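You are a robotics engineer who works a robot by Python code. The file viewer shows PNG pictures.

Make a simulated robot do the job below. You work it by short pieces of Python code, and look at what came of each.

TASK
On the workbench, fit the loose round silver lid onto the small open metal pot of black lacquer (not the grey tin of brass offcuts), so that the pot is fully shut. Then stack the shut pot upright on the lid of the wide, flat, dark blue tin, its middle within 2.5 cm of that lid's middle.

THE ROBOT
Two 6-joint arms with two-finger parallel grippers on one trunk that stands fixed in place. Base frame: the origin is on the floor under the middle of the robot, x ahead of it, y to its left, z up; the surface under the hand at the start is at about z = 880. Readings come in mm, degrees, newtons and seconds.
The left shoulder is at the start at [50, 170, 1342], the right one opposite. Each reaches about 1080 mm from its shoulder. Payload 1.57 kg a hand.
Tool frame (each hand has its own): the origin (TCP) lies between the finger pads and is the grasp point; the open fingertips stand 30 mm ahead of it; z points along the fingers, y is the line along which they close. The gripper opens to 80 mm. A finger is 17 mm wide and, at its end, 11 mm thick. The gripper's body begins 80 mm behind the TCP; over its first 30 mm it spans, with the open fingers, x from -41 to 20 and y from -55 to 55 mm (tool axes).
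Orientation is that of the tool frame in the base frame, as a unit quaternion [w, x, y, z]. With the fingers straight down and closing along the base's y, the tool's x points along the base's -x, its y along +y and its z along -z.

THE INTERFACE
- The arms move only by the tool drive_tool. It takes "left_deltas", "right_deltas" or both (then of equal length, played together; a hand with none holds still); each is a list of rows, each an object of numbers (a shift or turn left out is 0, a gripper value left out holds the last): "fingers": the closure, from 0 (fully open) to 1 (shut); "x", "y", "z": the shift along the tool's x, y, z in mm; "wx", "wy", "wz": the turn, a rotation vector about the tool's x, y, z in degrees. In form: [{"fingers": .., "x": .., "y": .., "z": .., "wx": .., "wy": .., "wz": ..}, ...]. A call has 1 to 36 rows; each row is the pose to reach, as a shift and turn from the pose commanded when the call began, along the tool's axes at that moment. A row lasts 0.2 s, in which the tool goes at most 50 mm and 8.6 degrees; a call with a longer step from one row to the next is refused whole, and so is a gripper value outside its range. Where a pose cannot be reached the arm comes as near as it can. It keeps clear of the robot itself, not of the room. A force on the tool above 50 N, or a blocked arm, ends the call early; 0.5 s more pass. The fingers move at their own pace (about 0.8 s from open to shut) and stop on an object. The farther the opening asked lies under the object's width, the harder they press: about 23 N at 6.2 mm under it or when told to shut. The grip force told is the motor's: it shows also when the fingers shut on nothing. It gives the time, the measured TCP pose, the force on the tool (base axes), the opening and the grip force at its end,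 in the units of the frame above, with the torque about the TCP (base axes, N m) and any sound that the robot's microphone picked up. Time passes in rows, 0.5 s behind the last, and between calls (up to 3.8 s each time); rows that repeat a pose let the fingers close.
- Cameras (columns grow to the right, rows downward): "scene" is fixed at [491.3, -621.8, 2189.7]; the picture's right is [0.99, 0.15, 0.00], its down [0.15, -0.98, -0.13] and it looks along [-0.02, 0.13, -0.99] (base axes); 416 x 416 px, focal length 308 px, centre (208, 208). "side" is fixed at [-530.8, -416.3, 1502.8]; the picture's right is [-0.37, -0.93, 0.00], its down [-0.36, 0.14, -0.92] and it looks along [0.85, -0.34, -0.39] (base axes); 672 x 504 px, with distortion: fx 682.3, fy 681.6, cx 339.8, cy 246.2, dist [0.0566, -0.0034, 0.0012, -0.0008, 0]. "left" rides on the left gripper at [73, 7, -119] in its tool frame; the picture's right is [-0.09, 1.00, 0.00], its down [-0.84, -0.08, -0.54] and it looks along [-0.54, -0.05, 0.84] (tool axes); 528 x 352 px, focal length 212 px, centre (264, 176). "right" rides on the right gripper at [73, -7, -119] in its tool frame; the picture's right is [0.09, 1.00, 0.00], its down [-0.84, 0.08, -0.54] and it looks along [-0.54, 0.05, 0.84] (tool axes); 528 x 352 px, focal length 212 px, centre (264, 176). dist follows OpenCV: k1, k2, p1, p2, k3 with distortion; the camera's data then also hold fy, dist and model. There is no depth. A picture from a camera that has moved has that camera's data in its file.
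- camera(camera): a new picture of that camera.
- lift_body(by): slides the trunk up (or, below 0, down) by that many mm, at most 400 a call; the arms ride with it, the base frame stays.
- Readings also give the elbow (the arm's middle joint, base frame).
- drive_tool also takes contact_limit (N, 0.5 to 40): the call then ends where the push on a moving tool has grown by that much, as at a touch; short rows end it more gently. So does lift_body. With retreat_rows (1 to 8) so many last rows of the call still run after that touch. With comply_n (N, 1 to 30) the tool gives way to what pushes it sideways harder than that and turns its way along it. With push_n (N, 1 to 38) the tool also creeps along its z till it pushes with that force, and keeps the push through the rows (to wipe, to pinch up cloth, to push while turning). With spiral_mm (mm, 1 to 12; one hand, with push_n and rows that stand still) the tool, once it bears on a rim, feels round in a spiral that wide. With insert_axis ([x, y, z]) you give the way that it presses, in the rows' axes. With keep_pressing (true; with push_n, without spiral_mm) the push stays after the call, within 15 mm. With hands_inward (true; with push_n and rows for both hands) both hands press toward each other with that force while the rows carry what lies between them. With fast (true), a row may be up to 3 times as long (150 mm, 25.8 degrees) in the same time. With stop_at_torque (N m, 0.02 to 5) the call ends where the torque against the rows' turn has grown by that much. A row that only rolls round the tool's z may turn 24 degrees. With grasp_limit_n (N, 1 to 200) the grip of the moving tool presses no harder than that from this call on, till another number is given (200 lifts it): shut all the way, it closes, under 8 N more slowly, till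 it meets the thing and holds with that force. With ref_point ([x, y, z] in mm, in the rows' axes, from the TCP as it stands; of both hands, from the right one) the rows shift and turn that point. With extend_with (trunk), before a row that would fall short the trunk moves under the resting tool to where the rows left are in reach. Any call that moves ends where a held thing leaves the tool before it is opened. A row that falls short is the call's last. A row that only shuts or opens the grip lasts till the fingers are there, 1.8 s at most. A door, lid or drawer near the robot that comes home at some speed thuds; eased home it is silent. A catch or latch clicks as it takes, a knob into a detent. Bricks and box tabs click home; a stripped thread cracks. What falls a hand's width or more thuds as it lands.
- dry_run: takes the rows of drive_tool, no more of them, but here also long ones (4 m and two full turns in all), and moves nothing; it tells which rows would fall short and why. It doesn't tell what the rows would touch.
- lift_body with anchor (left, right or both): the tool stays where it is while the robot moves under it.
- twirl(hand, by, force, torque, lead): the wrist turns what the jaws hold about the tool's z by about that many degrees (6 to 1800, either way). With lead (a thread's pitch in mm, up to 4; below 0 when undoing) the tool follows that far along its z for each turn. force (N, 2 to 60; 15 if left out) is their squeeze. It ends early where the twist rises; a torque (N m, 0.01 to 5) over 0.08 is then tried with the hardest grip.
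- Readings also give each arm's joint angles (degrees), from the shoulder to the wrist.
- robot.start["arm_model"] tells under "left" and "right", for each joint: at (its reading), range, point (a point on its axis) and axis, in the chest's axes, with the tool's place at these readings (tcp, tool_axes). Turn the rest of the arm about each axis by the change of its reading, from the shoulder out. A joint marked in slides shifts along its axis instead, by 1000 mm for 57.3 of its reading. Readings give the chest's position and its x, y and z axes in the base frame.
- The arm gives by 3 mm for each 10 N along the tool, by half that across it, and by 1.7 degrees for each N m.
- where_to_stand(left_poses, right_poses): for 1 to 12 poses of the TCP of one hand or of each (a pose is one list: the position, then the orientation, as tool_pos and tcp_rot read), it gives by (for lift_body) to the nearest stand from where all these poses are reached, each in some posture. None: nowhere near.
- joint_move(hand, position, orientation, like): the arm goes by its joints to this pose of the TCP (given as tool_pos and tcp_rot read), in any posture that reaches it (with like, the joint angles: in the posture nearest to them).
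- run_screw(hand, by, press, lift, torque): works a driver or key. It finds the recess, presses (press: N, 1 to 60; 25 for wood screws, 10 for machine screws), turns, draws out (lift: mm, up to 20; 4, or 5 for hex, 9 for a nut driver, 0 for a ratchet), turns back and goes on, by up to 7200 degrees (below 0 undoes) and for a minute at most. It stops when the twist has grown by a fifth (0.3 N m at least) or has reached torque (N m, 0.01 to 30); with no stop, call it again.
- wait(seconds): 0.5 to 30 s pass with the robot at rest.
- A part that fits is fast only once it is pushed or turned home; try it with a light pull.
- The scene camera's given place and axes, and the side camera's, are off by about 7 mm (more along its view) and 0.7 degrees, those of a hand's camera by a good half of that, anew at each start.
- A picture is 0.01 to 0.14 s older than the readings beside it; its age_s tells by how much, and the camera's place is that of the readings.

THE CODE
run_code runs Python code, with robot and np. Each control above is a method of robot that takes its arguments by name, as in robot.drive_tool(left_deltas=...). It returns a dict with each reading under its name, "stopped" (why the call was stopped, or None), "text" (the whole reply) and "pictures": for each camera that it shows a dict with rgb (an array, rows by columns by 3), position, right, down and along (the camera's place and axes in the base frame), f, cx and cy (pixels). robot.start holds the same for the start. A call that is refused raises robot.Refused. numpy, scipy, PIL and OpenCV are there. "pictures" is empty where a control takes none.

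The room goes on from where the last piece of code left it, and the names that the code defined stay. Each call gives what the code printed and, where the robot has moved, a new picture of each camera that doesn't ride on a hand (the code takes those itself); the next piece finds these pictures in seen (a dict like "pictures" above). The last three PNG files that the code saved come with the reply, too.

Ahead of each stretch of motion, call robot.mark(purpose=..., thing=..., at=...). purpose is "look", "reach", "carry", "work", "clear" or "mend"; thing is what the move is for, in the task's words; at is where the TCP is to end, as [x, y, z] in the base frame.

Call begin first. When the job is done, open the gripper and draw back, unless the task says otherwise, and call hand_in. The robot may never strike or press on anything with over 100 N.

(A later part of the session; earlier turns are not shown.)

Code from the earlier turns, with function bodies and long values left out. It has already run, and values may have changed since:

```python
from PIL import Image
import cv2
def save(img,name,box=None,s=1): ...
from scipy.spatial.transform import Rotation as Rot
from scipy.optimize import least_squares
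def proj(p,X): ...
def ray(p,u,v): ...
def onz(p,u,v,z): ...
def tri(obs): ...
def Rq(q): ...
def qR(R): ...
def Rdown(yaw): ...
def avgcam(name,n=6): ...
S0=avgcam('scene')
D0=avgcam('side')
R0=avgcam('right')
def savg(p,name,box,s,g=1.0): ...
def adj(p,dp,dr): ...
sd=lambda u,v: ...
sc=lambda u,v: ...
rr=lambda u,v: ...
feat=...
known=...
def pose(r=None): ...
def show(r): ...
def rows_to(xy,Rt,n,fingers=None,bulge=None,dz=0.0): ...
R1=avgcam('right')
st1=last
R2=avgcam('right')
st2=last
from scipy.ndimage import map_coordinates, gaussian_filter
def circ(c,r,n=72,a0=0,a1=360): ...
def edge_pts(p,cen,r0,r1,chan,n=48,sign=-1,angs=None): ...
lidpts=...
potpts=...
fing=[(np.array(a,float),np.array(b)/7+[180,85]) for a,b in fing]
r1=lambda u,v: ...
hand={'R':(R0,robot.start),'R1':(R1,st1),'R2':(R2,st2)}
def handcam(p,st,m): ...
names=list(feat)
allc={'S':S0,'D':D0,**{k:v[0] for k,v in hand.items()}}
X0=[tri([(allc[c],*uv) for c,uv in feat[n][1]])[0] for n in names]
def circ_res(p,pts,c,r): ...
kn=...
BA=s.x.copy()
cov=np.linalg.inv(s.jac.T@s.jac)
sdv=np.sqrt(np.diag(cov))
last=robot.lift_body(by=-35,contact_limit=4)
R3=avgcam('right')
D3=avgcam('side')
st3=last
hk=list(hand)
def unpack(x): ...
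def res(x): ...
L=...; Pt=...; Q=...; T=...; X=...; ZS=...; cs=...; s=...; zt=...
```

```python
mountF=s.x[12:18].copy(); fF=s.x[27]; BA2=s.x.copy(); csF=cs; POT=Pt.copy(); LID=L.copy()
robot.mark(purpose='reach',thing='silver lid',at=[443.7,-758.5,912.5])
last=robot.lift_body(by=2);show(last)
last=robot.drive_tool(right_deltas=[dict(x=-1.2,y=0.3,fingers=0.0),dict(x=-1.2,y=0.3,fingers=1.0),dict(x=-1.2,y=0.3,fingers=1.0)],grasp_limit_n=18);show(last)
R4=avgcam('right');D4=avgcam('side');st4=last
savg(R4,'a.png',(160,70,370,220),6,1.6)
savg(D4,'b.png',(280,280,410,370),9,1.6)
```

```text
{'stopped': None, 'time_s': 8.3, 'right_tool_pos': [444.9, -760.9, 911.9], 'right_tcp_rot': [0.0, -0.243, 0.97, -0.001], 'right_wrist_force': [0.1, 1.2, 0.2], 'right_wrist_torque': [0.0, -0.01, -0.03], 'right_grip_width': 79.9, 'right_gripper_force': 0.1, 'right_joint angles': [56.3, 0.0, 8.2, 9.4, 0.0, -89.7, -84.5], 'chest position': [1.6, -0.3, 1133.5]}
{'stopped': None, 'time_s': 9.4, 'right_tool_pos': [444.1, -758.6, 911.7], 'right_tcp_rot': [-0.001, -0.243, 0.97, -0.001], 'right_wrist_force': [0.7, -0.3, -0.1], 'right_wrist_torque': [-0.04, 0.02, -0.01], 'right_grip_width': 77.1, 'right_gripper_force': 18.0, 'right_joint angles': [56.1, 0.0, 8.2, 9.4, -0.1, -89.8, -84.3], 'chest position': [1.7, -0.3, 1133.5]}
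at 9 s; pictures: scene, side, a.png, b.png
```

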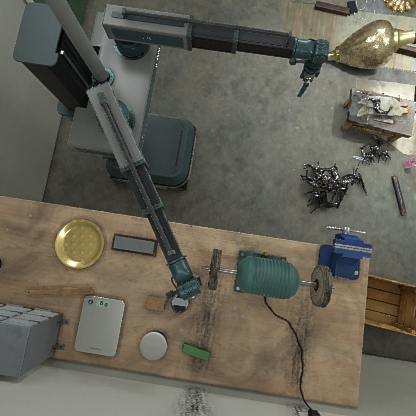

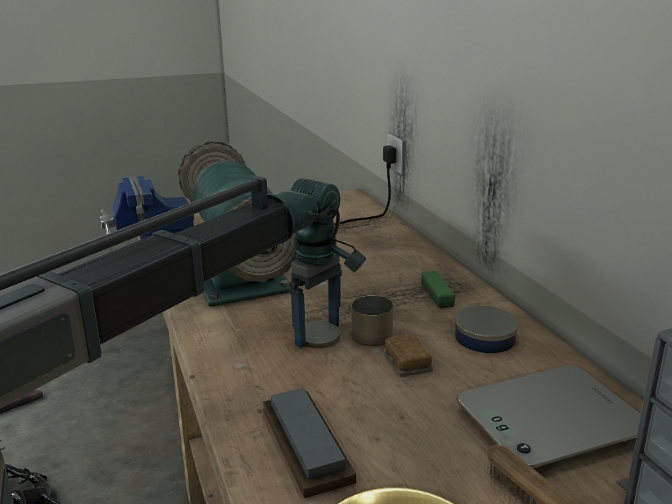

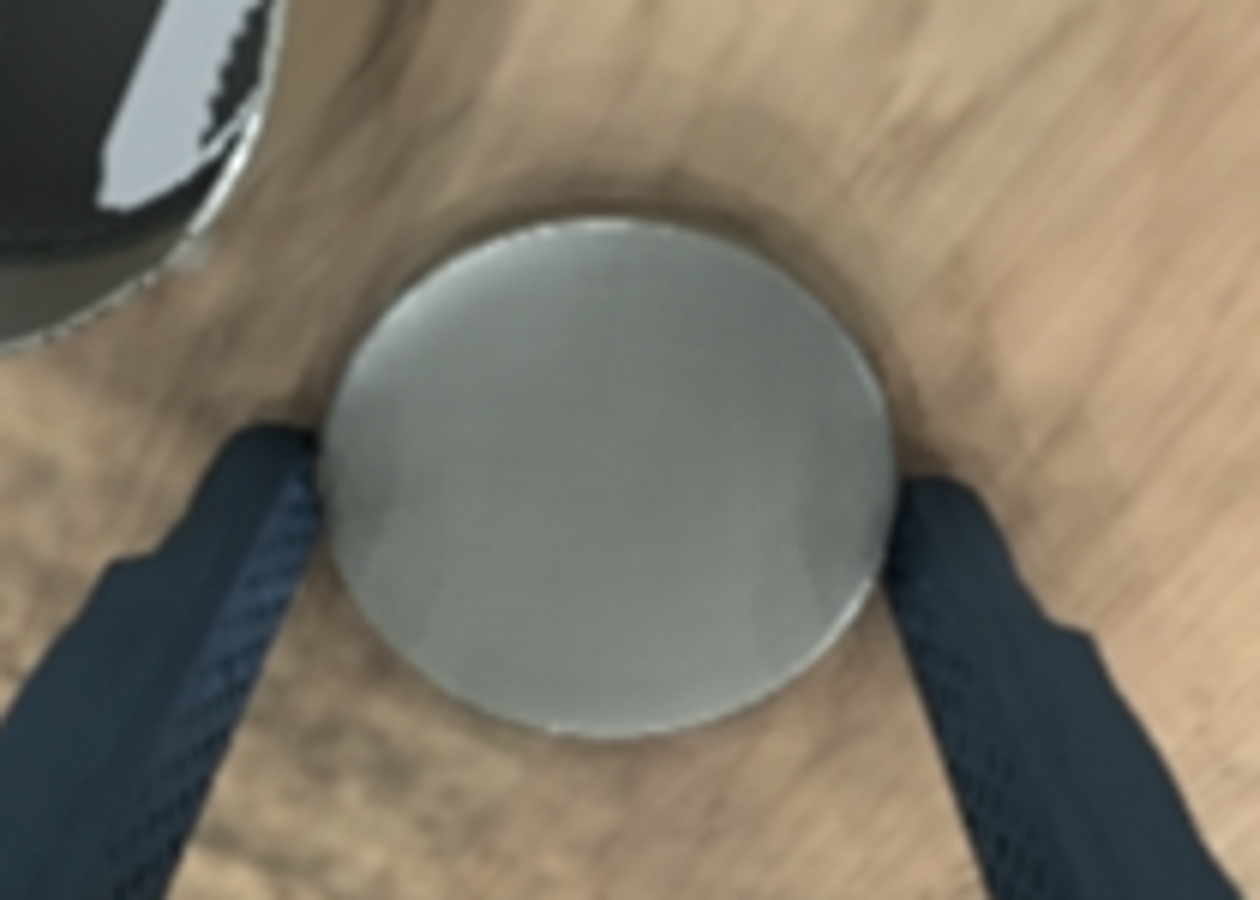

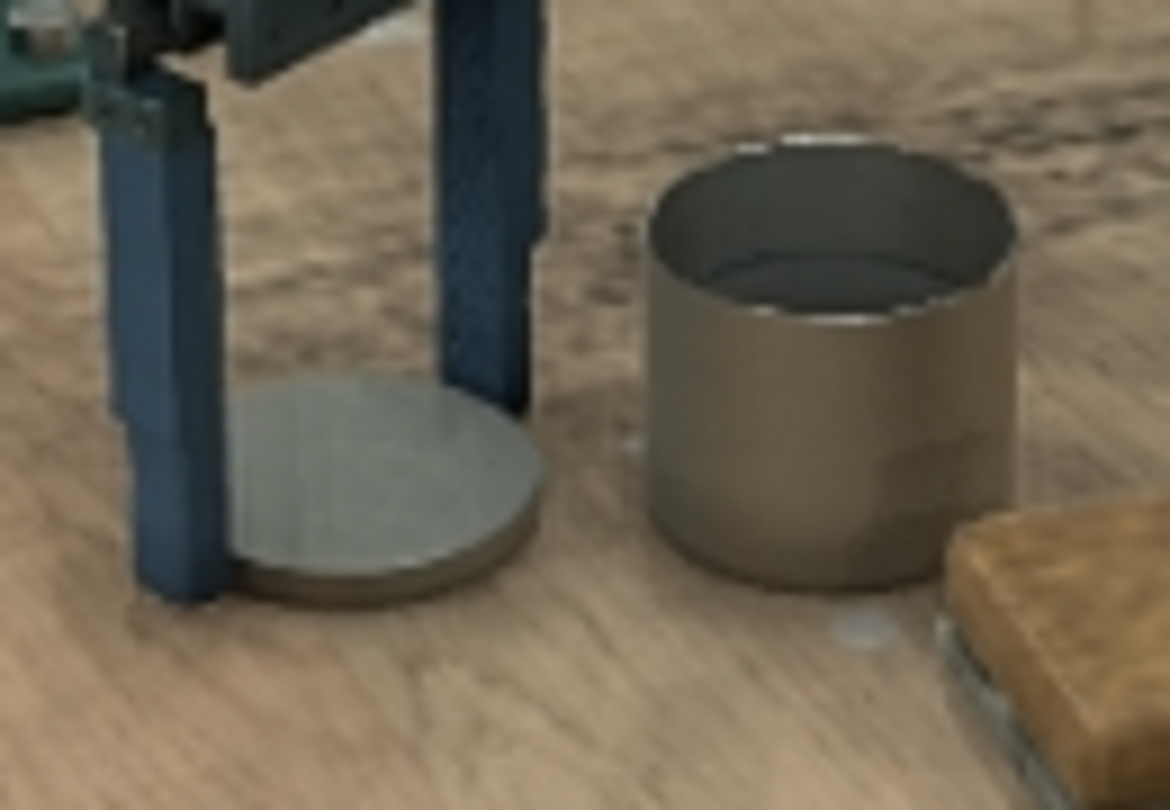

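```python
robot.mark(purpose='carry',thing='silver lid',at=[412.3,-846,966])
last=robot.lift_body(by=74);show(last)
R5=avgcam('right');D5=avgcam('side');st5=last
savg(R5,'a.png',(110,0,340,200),5,1.6)
savg(D5,'b.png',(280,255,410,360),9,1.6)
```

```text
{'stopped': None, 'time_s': 10.5, 'right_tool_pos': [445.5, -759.5, 987.1], 'right_tcp_rot': [-0.001, -0.243, 0.97, -0.001], 'right_wrist_force': [0.5, 0.4, -0.1], 'right_wrist_torque': [-0.03, -0.05, 0.02], 'right_grip_width': 77.1, 'right_gripper_force': 17.9, 'right_joint angles': [56.1, 0.0, 8.2, 9.4, -0.1, -89.8, -84.3], 'chest position': [2.0, -0.0, 1208.3]}
at 11 s; pictures: scene, side, a.png, b.png
```

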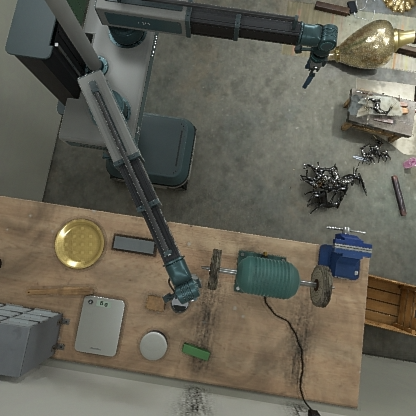

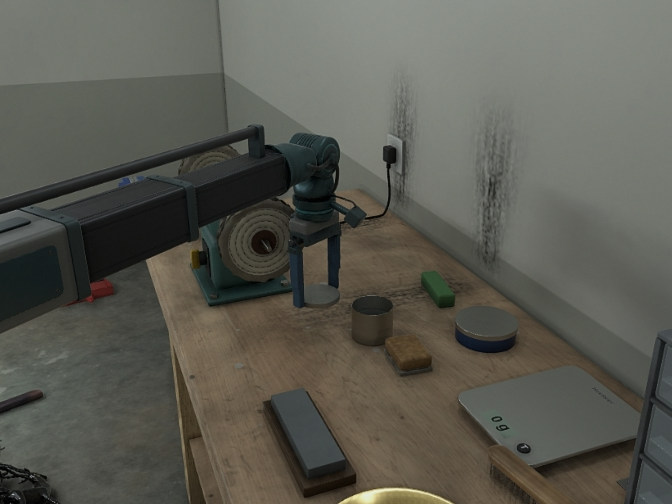

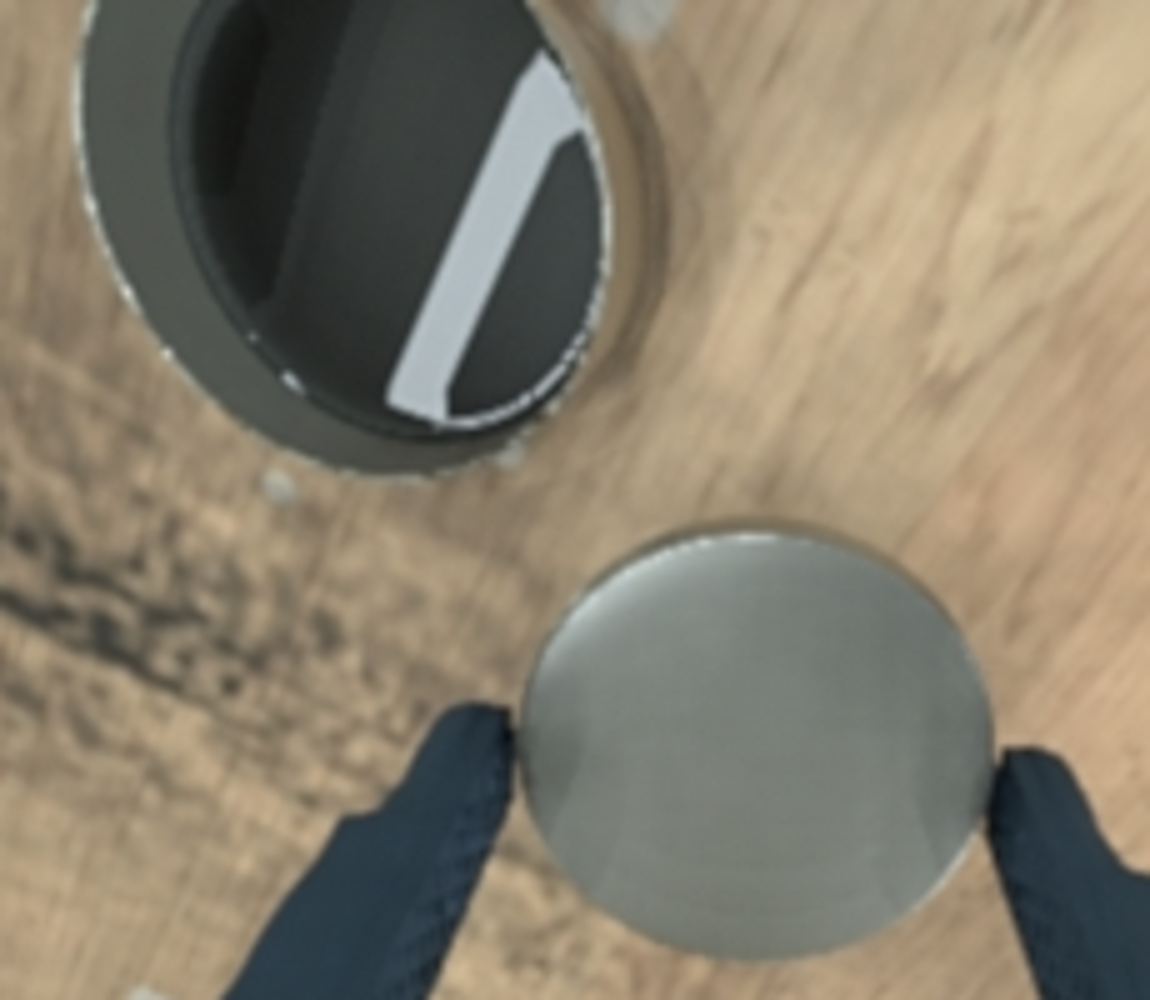

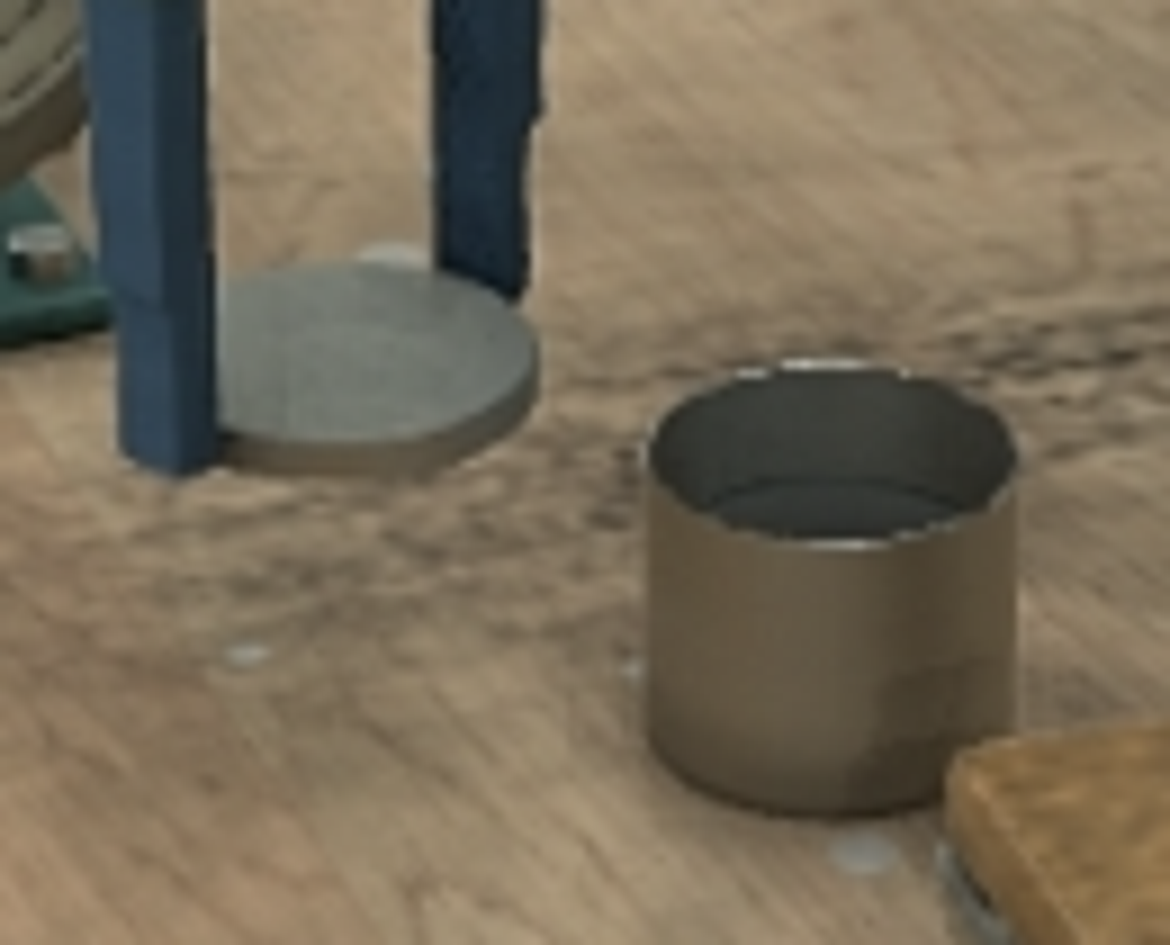

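```python
def hc(p,st):
    q=handcam(p,st,mountF); q['f']=q['f']*(1+fF/100); return q
def fitc(q,pts,c0,r=None,z=None):
    def f(x):
        c=np.array([x[0],x[1],x[2] if z is None else z]); rr_=x[3] if r is None else r
        return np.r_[circ_res(q,pts,c,rr_),1e-4*(x[2]-c0[2]),1e-4*(x[3]-36)]
    s=least_squares(f,[*c0,36],loss='soft_l1',f_scale=0.5); x=s.x
    return np.array([x[0],x[1],x[2] if z is None else z,x[3] if r is None else r]),np.std(s.fun)
q5=hc(R5,st5);T5,Q5=pose(st5)
pp5=np.array([(88,10),(78,110),(89,205),(128,296),(166,353),(245,427),(345,472),(415,478),(480,462),(552,406),(590,335),(605,262),(606,215),(590,125),(567,75)])/5+[110,0]
lp5=edge_pts(R5,(261.4,149.4),39,50,R5['f32'][...,2],angs=list(range(205,340,6)))
lp5=np.r_[lp5,edge_pts(R5,(261.4,149.4),39,50,R5['f32'][...,2]-R5['f32'][...,0],angs=list(range(40,160,6)))]
for r in (POT[3],):
    pc,e=fitc(q5,pp5,POT[:3],r=r);print('pot',pc,e)
lc,e=fitc(q5,lp5,T5+Q5.apply([0,0,25]),r=LID[3]);print('lid',lc,e,Q5.inv().apply(lc[:3]-T5))
print('delta',pc[:3]-lc[:3],'BA delta',POT[:3]-LID[:3])
q4=hc(R4,st4);T4,Q4=pose(st4)
lp4=edge_pts(R4,(261.6,149.5),39,50,R4['f32'][...,2])
lc4,e=fitc(q4,lp4,T4+Q4.apply([0,0,25]),r=LID[3]);print('lid4',lc4,e,Q4.inv().apply(lc4[:3]-T4))
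# lid tilt from the outline
def tiltfit(q,pts,c0,r):
    def f(x):
        R=Rot.from_rotvec(np.radians([x[3],x[4],0])); C=R.apply(circ([0,0,0],r,720))+x[:3]; uv=proj(q,C)
        out=[]
        for p_ in pts:
            i=np.argmin(((uv-p_)**2).sum(1)); t=uv[(i+1)%720]-uv[i-1]; t/=np.linalg.norm(t); out.append((p_-uv[i])@[-t[1],t[0]])
        return out
    s=least_squares(f,[*c0,0,0],loss='soft_l1',f_scale=.3,diff_step=1e-4,x_scale=1); return s.x,np.std(s.fun)
print(tiltfit(q5,lp5,lc[:3],LID[3]));print(tiltfit(q4,lp4,lc4[:3],LID[3]))
```

```text
pot [ 413.4561088  -845.71022173  938.26636242   35.1424483 ] 0.2223633984649093
lid [ 445.61372467 -757.92035639  960.18531992   37.27885073] 0.3523056578209662 [-0.91030026  1.37859948 26.91057465]
delta [-32.15761587 -87.78986534 -21.9189575 ] BA delta [-31.84623261 -87.55718277  51.77766136]
lid4 [ 444.08537886 -757.68441786  886.82911865   37.27885073] 0.1927218461851005 [-0.47908847  0.85050369 24.86858181]
(array([ 4.45672823e+02, -7.57912585e+02,  9.60037914e+02,  1.08292364e-01,
       -1.01268763e-01]), np.float64(0.36662309579699226))
(array([ 4.44036377e+02, -7.57706399e+02,  8.86982736e+02, -1.33860514e-01,
        2.21183746e-01]), np.float64(0.1922932508209962))
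at 11 s; pictures: none, as the robot has not moved
```

```python
p0,_=pose()
rows=rows_to(p0[:2]+[-32.0,-87.9],None,7)
last=robot.drive_tool(right_deltas=rows);show(last)
R6=avgcam('right');D6=avgcam('side');st6=last
savg(R6,'a.png',(180,60,350,210),7,1.6)
savg(D6,'b.png',(330,260,420,360),11,1.8)
```

```text
{'stopped': None, 'time_s': 12.4, 'right_tool_pos': [415.0, -847.4, 985.4], 'right_tcp_rot': [-0.001, -0.243, 0.97, -0.001], 'right_wrist_force': [-0.4, 0.7, 0.5], 'right_wrist_torque': [0.03, -0.01, 0.04], 'right_grip_width': 77.1, 'right_gripper_force': 18.0, 'right_joint angles': [61.8, 0.0, 10.0, 11.1, -0.1, -89.8, -89.9], 'chest position': [1.7, -1.1, 1206.9]}
at 12 s; pictures: scene, side, a.png, b.png
```

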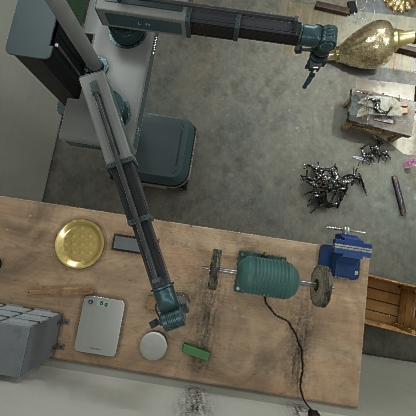

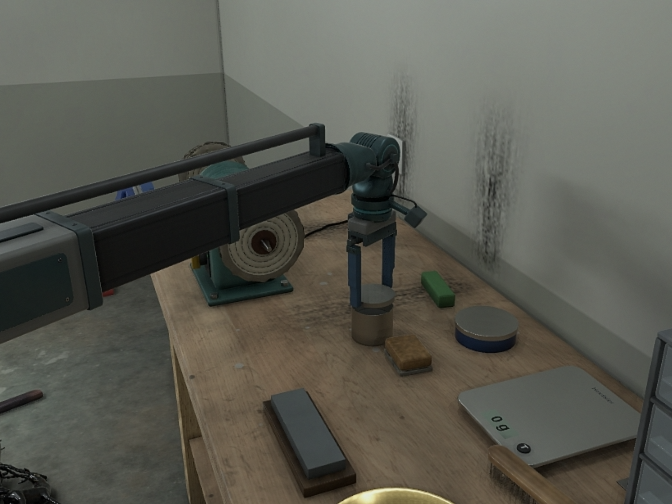

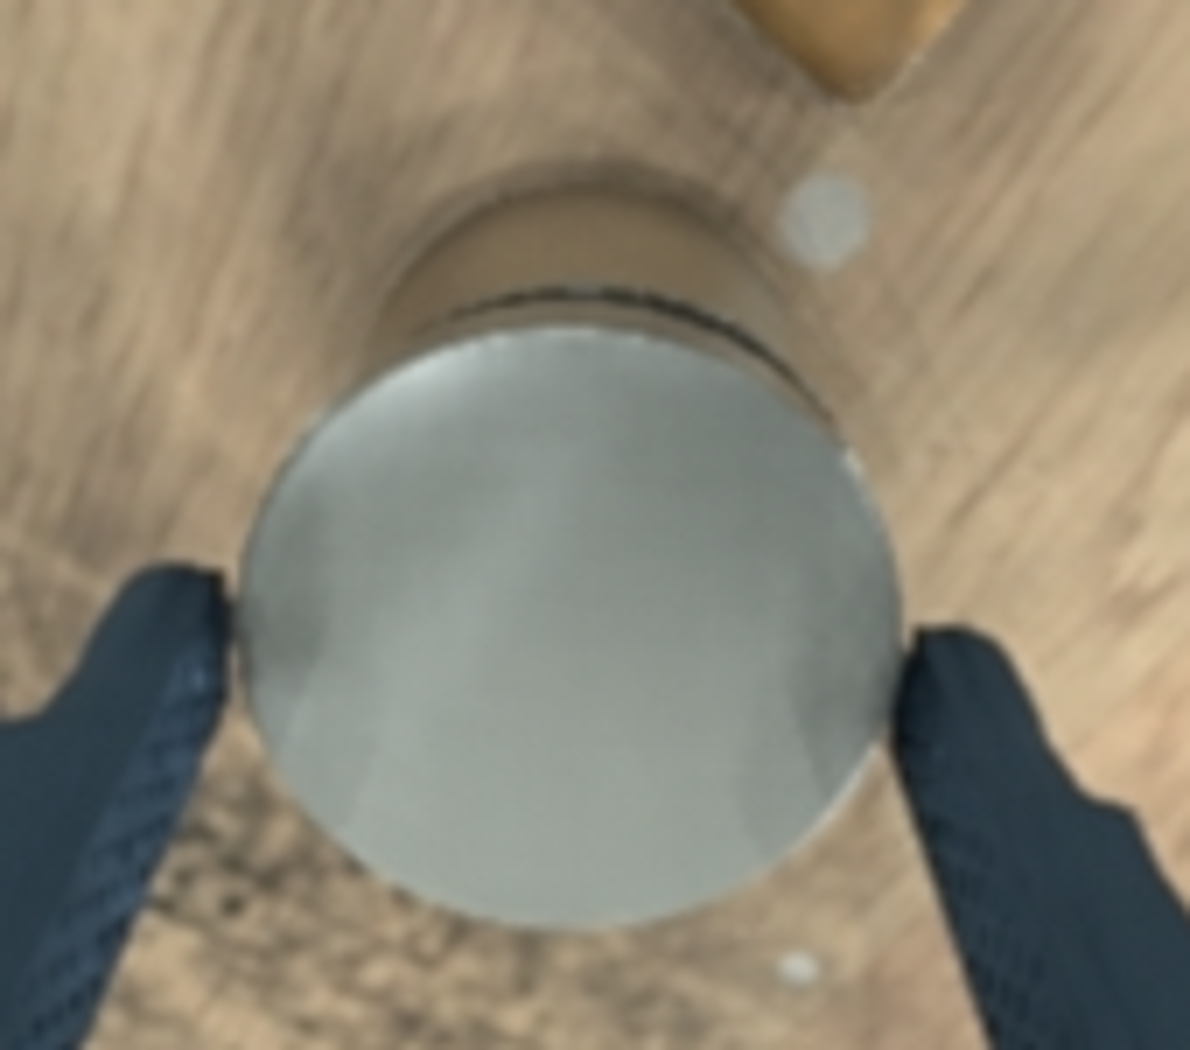

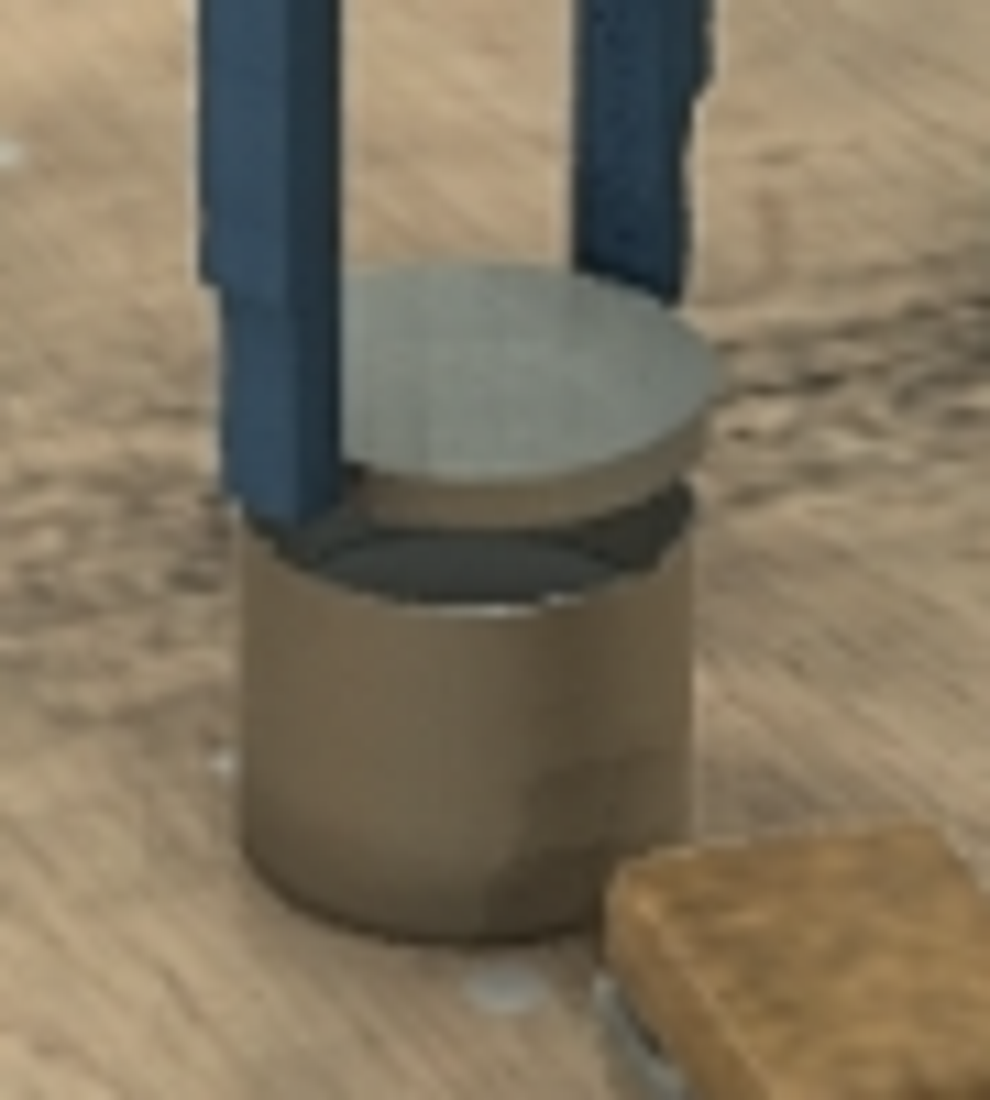

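```python
q6=hc(R6,st6);T6,Q6=pose(st6)
c6=lambda a:np.array(a)/7+[180,60]
pp6=c6([(465,309),(520,292),(570,286),(630,291),(690,308),(750,339),(800,381)])
lp6=np.r_[edge_pts(R6,(261.4,149.4),39,45.2,R6['f32'][...,2],angs=list(range(205,340,6))),edge_pts(R6,(261.4,149.4),39,50,R6['f32'][...,2]-R6['f32'][...,0],angs=list(range(40,160,6)))]
lc6,e=fitc(q6,lp6,T6+Q6.apply([0,0,25]),r=LID[3]);print('lid',lc6,e,Q6.inv().apply(lc6[:3]-T6))
for dz in (20,22,24):
    pc6,e=fitc(q6,pp6,POT[:3],r=POT[3],z=lc6[2]-dz);print(dz,'pot',pc6,e,pc6[:2]-lc6[:2])
# by spots E, G
Xd=dict(zip(names,X))
for n,uv in (('E',c6((826,222))),):
    Y=onz(q6,*uv,lc6[2]-82+0.0);print(n,Y,Xd[n],'pot via spot',Y[:2]+POT[:2]-Xd[n][:2]-lc6[:2])
Dq=csF['D']
c11=lambda a:np.array(a)/11+[330,260]
ltop=c11([(400,266),(470,261),(540,266),(700,325),(722,368),(700,412),(640,452),(560,474),(480,479),(410,474)])
prim=c11([(243,500),(300,572),(360,596),(420,608),(500,611),(560,601),(640,572),(697,500)])
for nm,pts,r,z in (('lid',ltop,37.4,961.5),('pot',prim,35.4,939.5)):
    print(nm,fitc(Dq,pts,[413,-846,z],r=r,z=z))
im=np.clip(D6['f32']*1.8,0,255).astype(np.uint8)
im=cv2.resize(im[260:360,330:420],None,fx=11,fy=11,interpolation=cv2.INTER_CUBIC)
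for c,r,col in (([POT[0],POT[1],POT[2]],35.5,(0,255,0)),([POT[0],POT[1],961.5],37.5,(255,0,0)),([POT[0],POT[1],953.5],37.5,(255,255,0))):
    for u,v in (proj(Dq,circ(c,r))-[330,260])*11: cv2.circle(im,(int(u),int(v)),2,col,-1)
Image.fromarray(im).save('a.png')
im=np.clip(R6['f32']*1.6,0,255).astype(np.uint8)
im=cv2.resize(im[60:210,180:350],None,fx=7,fy=7,interpolation=cv2.INTER_CUBIC)
for c,r,col in (([*lc6[:2],lc6[2]-22],35.3,(0,255,0)),(lc6[:3],37.3,(255,0,0)),([*lc6[:2],lc6[2]-8],37.3,(255,255,0)),([*lc6[:2],lc6[2]-82],35.6,(0,255,255))):
    for u,v in (proj(q6,circ(c,r))-[180,60])*7: cv2.circle(im,(int(u),int(v)),2,col,-1)
Image.fromarray(im).save('b.png')
```

```text
lid [ 414.79995723 -847.23030266  959.84849003   37.27885073] 1.3172806825678205 [ 0.03442326  0.281118   25.55128692]
20 pot [ 412.75930335 -847.00899167  939.84849003   35.1424483 ] 0.07902262395991022 [-2.04065388  0.22131099]
22 pot [ 413.08729116 -846.69644031  937.84849003   35.1424483 ] 0.10128748588302115 [-1.71266608  0.53386235]
24 pot [ 413.415976   -846.38587263  935.84849003   35.1424483 ] 0.12834577555256588 [-1.38398123  0.84443003]
E [ 367.92577844 -833.29768127  877.84849003] [ 367.1473038  -833.29164358  879.53206524] pot via spot [-1.78965363  1.23422364]
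lid (array([ 413.12426243, -848.66008063,  961.5       ,   37.4       ]), np.float64(0.1789138854518711))
pot (array([ 411.39926931, -846.60756955,  939.5       ,   35.4       ]), np.float64(0.1353852495818289))
at 12 s; pictures: a.png, b.png
```

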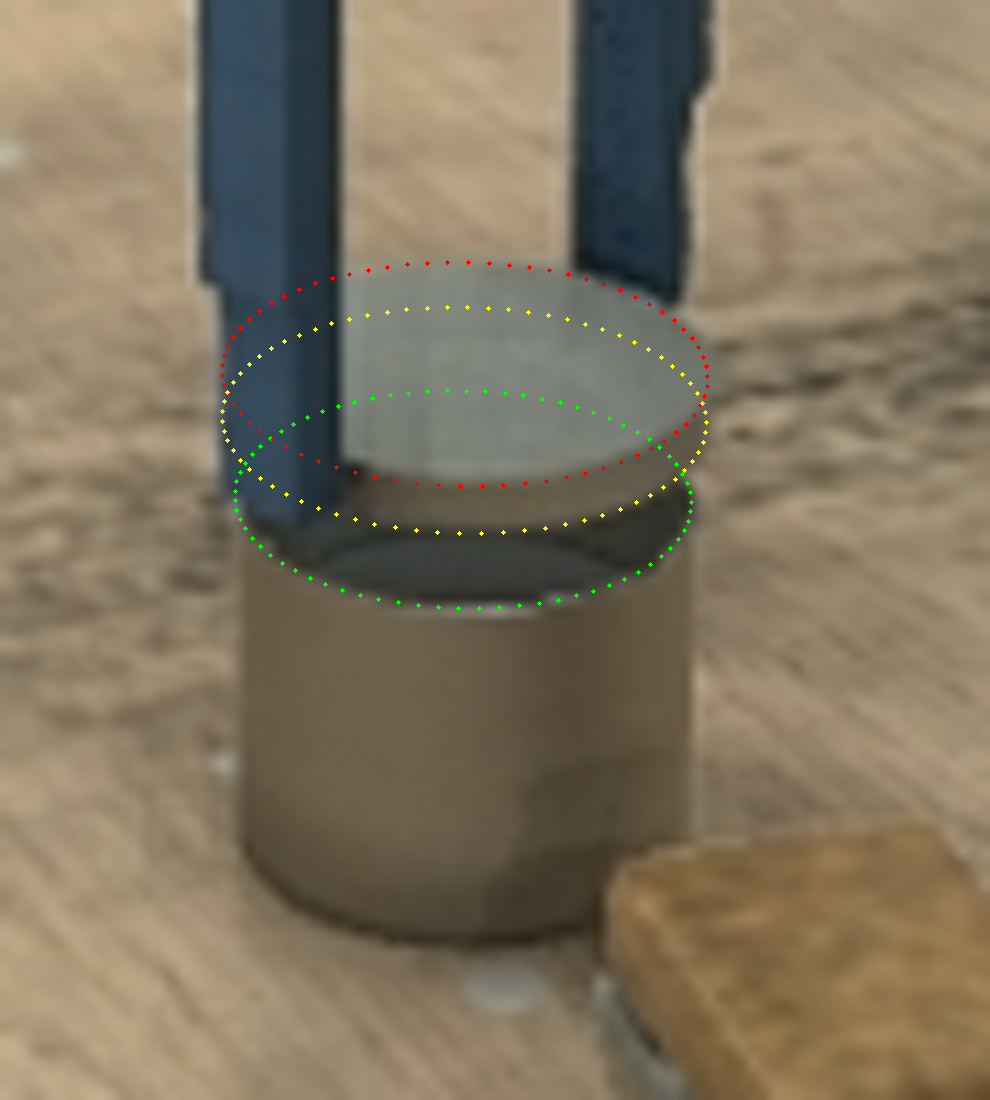

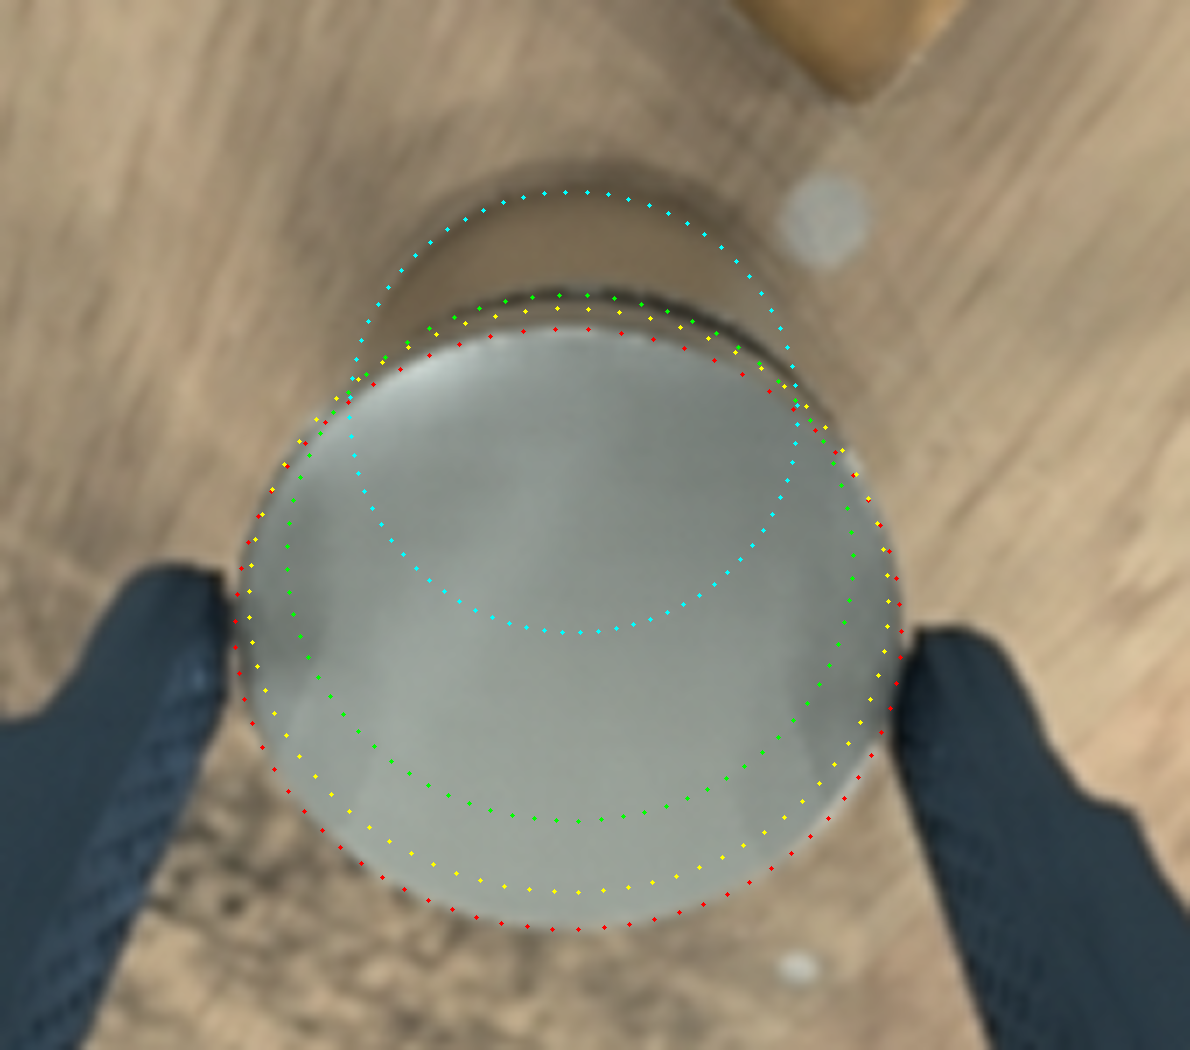

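```python
p0,_=pose()
rows=rows_to(p0[:2]+[-1.7,1.3],None,2)
last=robot.drive_tool(right_deltas=rows);show(last)
R7=avgcam('right');D7=avgcam('side');st7=last
def overlay(Rp,st,Dp,gap,name1='a.png',name2='b.png'):
    q=hc(Rp,st);T,Q=pose(st); lc=T+Q.apply([-0.2,0.6,25.3])
    im=np.clip(Dp['f32']*1.8,0,255).astype(np.uint8)
    im=cv2.resize(im[260:360,330:420],None,fx=11,fy=11,interpolation=cv2.INTER_CUBIC)
    P_=np.array([411.4,-846.6,939.5])
    for c,r,col in ((P_,35.5,(0,255,0)),(P_+[0,0,gap],37.5,(255,0,0)),(P_+[0,0,gap-8],37.5,(255,255,0))):
        for u,v in (proj(Dq,circ(c,r,48))-[330,260])*11: cv2.circle(im,(int(u),int(v)),2,col,-1)
    Image.fromarray(im).save(name1)
    im=np.clip(Rp['f32']*1.6,0,255).astype(np.uint8)
    im=cv2.resize(im[60:210,180:350],None,fx=7,fy=7,interpolation=cv2.INTER_CUBIC)
    for c,r,col in ((lc-[0,0,gap],35.3,(0,255,0)),(lc,37.3,(255,0,0)),(lc-[0,0,8],37.3,(255,255,0)),(lc-[0,0,gap+60],35.6,(0,255,255))):
        for u,v in (proj(q,circ(c,r,48))-[180,60])*7: cv2.circle(im,(int(u),int(v)),2,col,-1)
    Image.fromarray(im).save(name2)
overlay(R7,st7,D7,22)
def shift(a,b,box):
    x0,y0,x1,y1=box
    A=a['f32'].mean(2)[y0:y1,x0:x1].astype(np.float32);B=b['f32'].mean(2)[y0:y1,x0:x1].astype(np.float32)
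    w=np.eye(2,3,dtype=np.float32)
    cc,w=cv2.findTransformECC(A,B,w,cv2.MOTION_TRANSLATION,(3,100,1e-6),None,1); return w[:,2],cc
sh,cc=shift(R6,R7,(280,60,350,115));print(sh,cc)
print('hand moved',onz(q6,310,90,878)-onz(q6,310+sh[0],90+sh[1],878))
print('side',shift(D6,D7,(345,215,400,280)))
```

```text
{'stopped': None, 'time_s': 13.3, 'right_tool_pos': [412.1, -846.2, 984.8], 'right_tcp_rot': [-0.001, -0.243, 0.97, -0.001], 'right_wrist_force': [-0.4, 0.5, -0.8], 'right_wrist_torque': [-0.01, 0.01, 0.0], 'right_grip_width': 77.1, 'right_gripper_force': 18.2, 'right_joint angles': [61.8, 0.0, 9.9, 11.0, -0.1, -89.8, -90.0], 'chest position': [1.7, -1.1, 1206.9]}
[-2.8618503   0.44011992] 0.9071597258610715
hand moved [-1.95775079  2.1870736   0.        ]
side (array([-0.60538363,  0.49480534], dtype=float32), 0.9843078880853657)
at 13 s; pictures: scene, side, a.png, b.png
```

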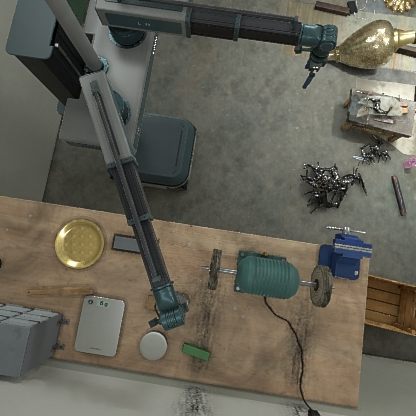

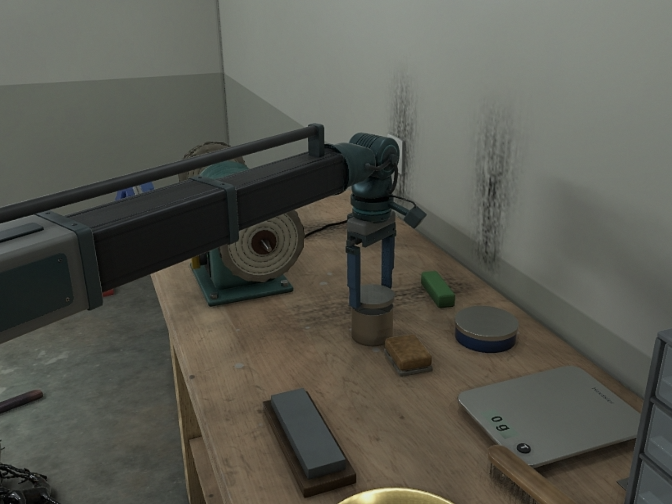

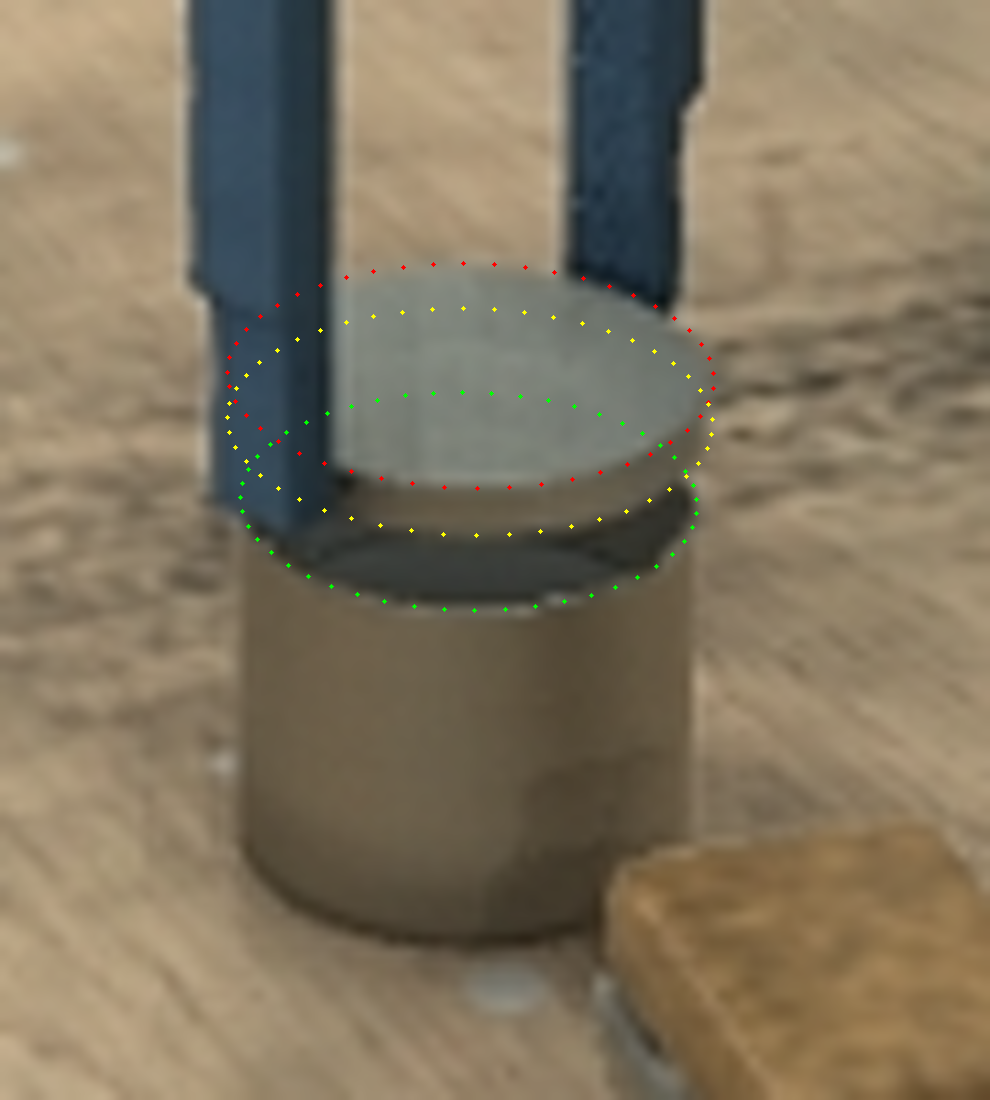

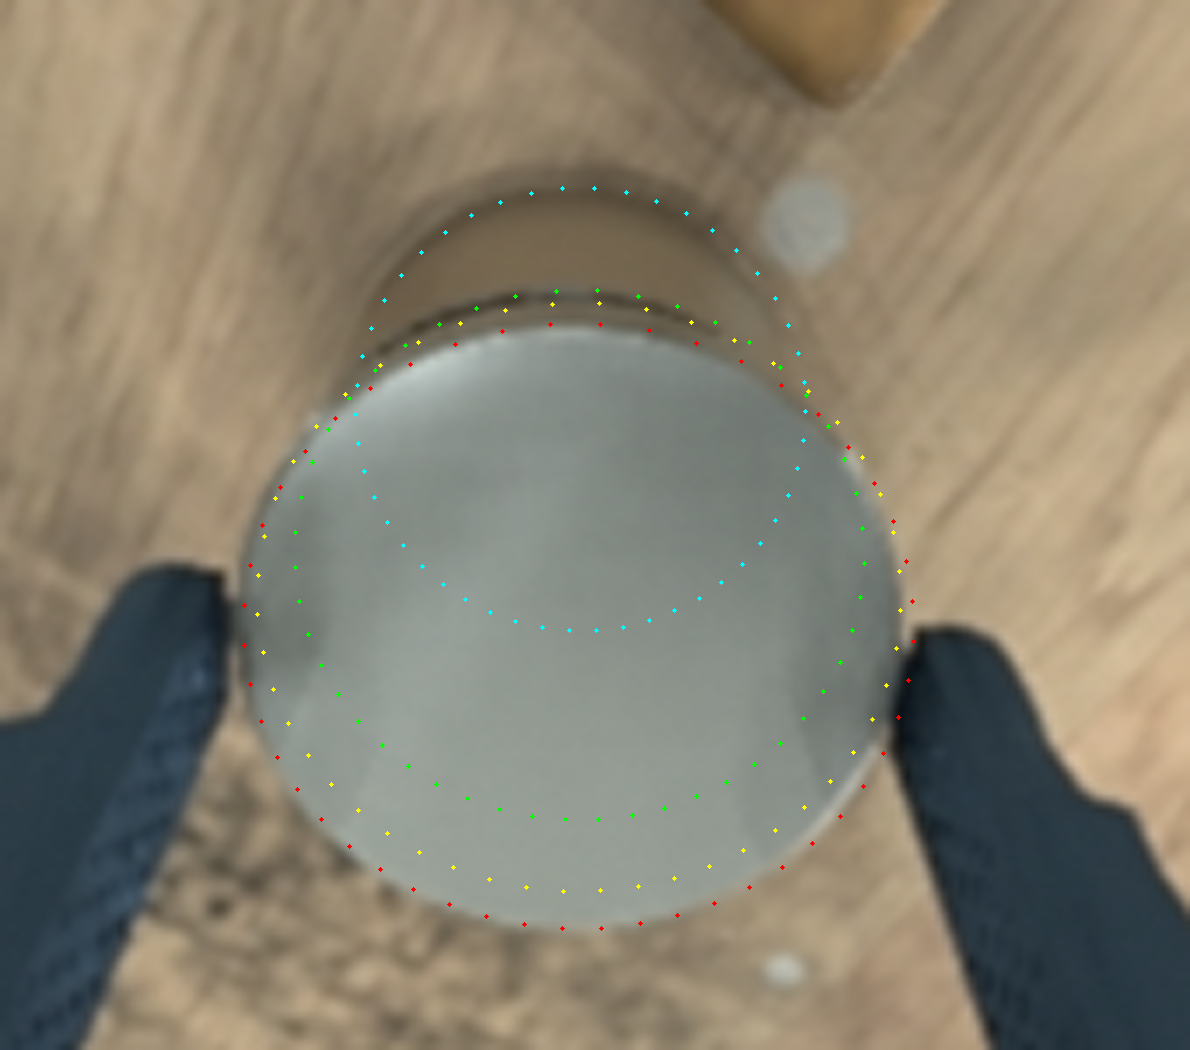

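```python
robot.mark(purpose='carry',thing='silver lid',at=[412.1,-846.2,965])
last=robot.lift_body(by=-24,contact_limit=6);show(last);print([l for l in last['text'].split('\n') if 'sound' in l or 'hear' in l or 'mic' in l])
R8=avgcam('right');D8=avgcam('side');st8=last
savg(R8,'a.png',(180,60,350,210),7,1.6)
savg(D8,'b.png',(330,260,420,360),11,1.8)
print(last.keys())
```

```text
{'stopped': 'the force on the tool changed by as much as was asked; the commanded pose is now the measured one', 'time_s': 15.2, 'right_tool_pos': [413.2, -846.1, 966.4], 'right_tcp_rot': [-0.001, -0.243, 0.97, -0.001], 'right_wrist_force': [1.0, -0.7, 0.4], 'right_wrist_torque': [0.0, -0.02, -0.02], 'right_grip_width': 77.1, 'right_gripper_force': 17.5, 'right_joint angles': [61.8, 0.0, 9.9, 11.0, 0.0, -89.8, -90.0], 'chest position': [2.1, -0.4, 1188.5]}
[]
dict_keys(['stopped', 'text', 'time_s', 'left_tool_pos', 'left_tcp_rot', 'left_wrist_force', 'left_wrist_torque', 'left_grip_width', 'left_gripper_force', 'left_joint angles', 'left_elbow', 'right_tool_pos', 'right_tcp_rot', 'right_wrist_force', 'right_wrist_torque', 'right_grip_width', 'right_gripper_force', 'right_joint angles', 'right_elbow', 'trunk travel left (down, up)', 'chest position', 'chest axes', 'pictures'])
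at 15 s; pictures: scene, side, a.png, b.png
```

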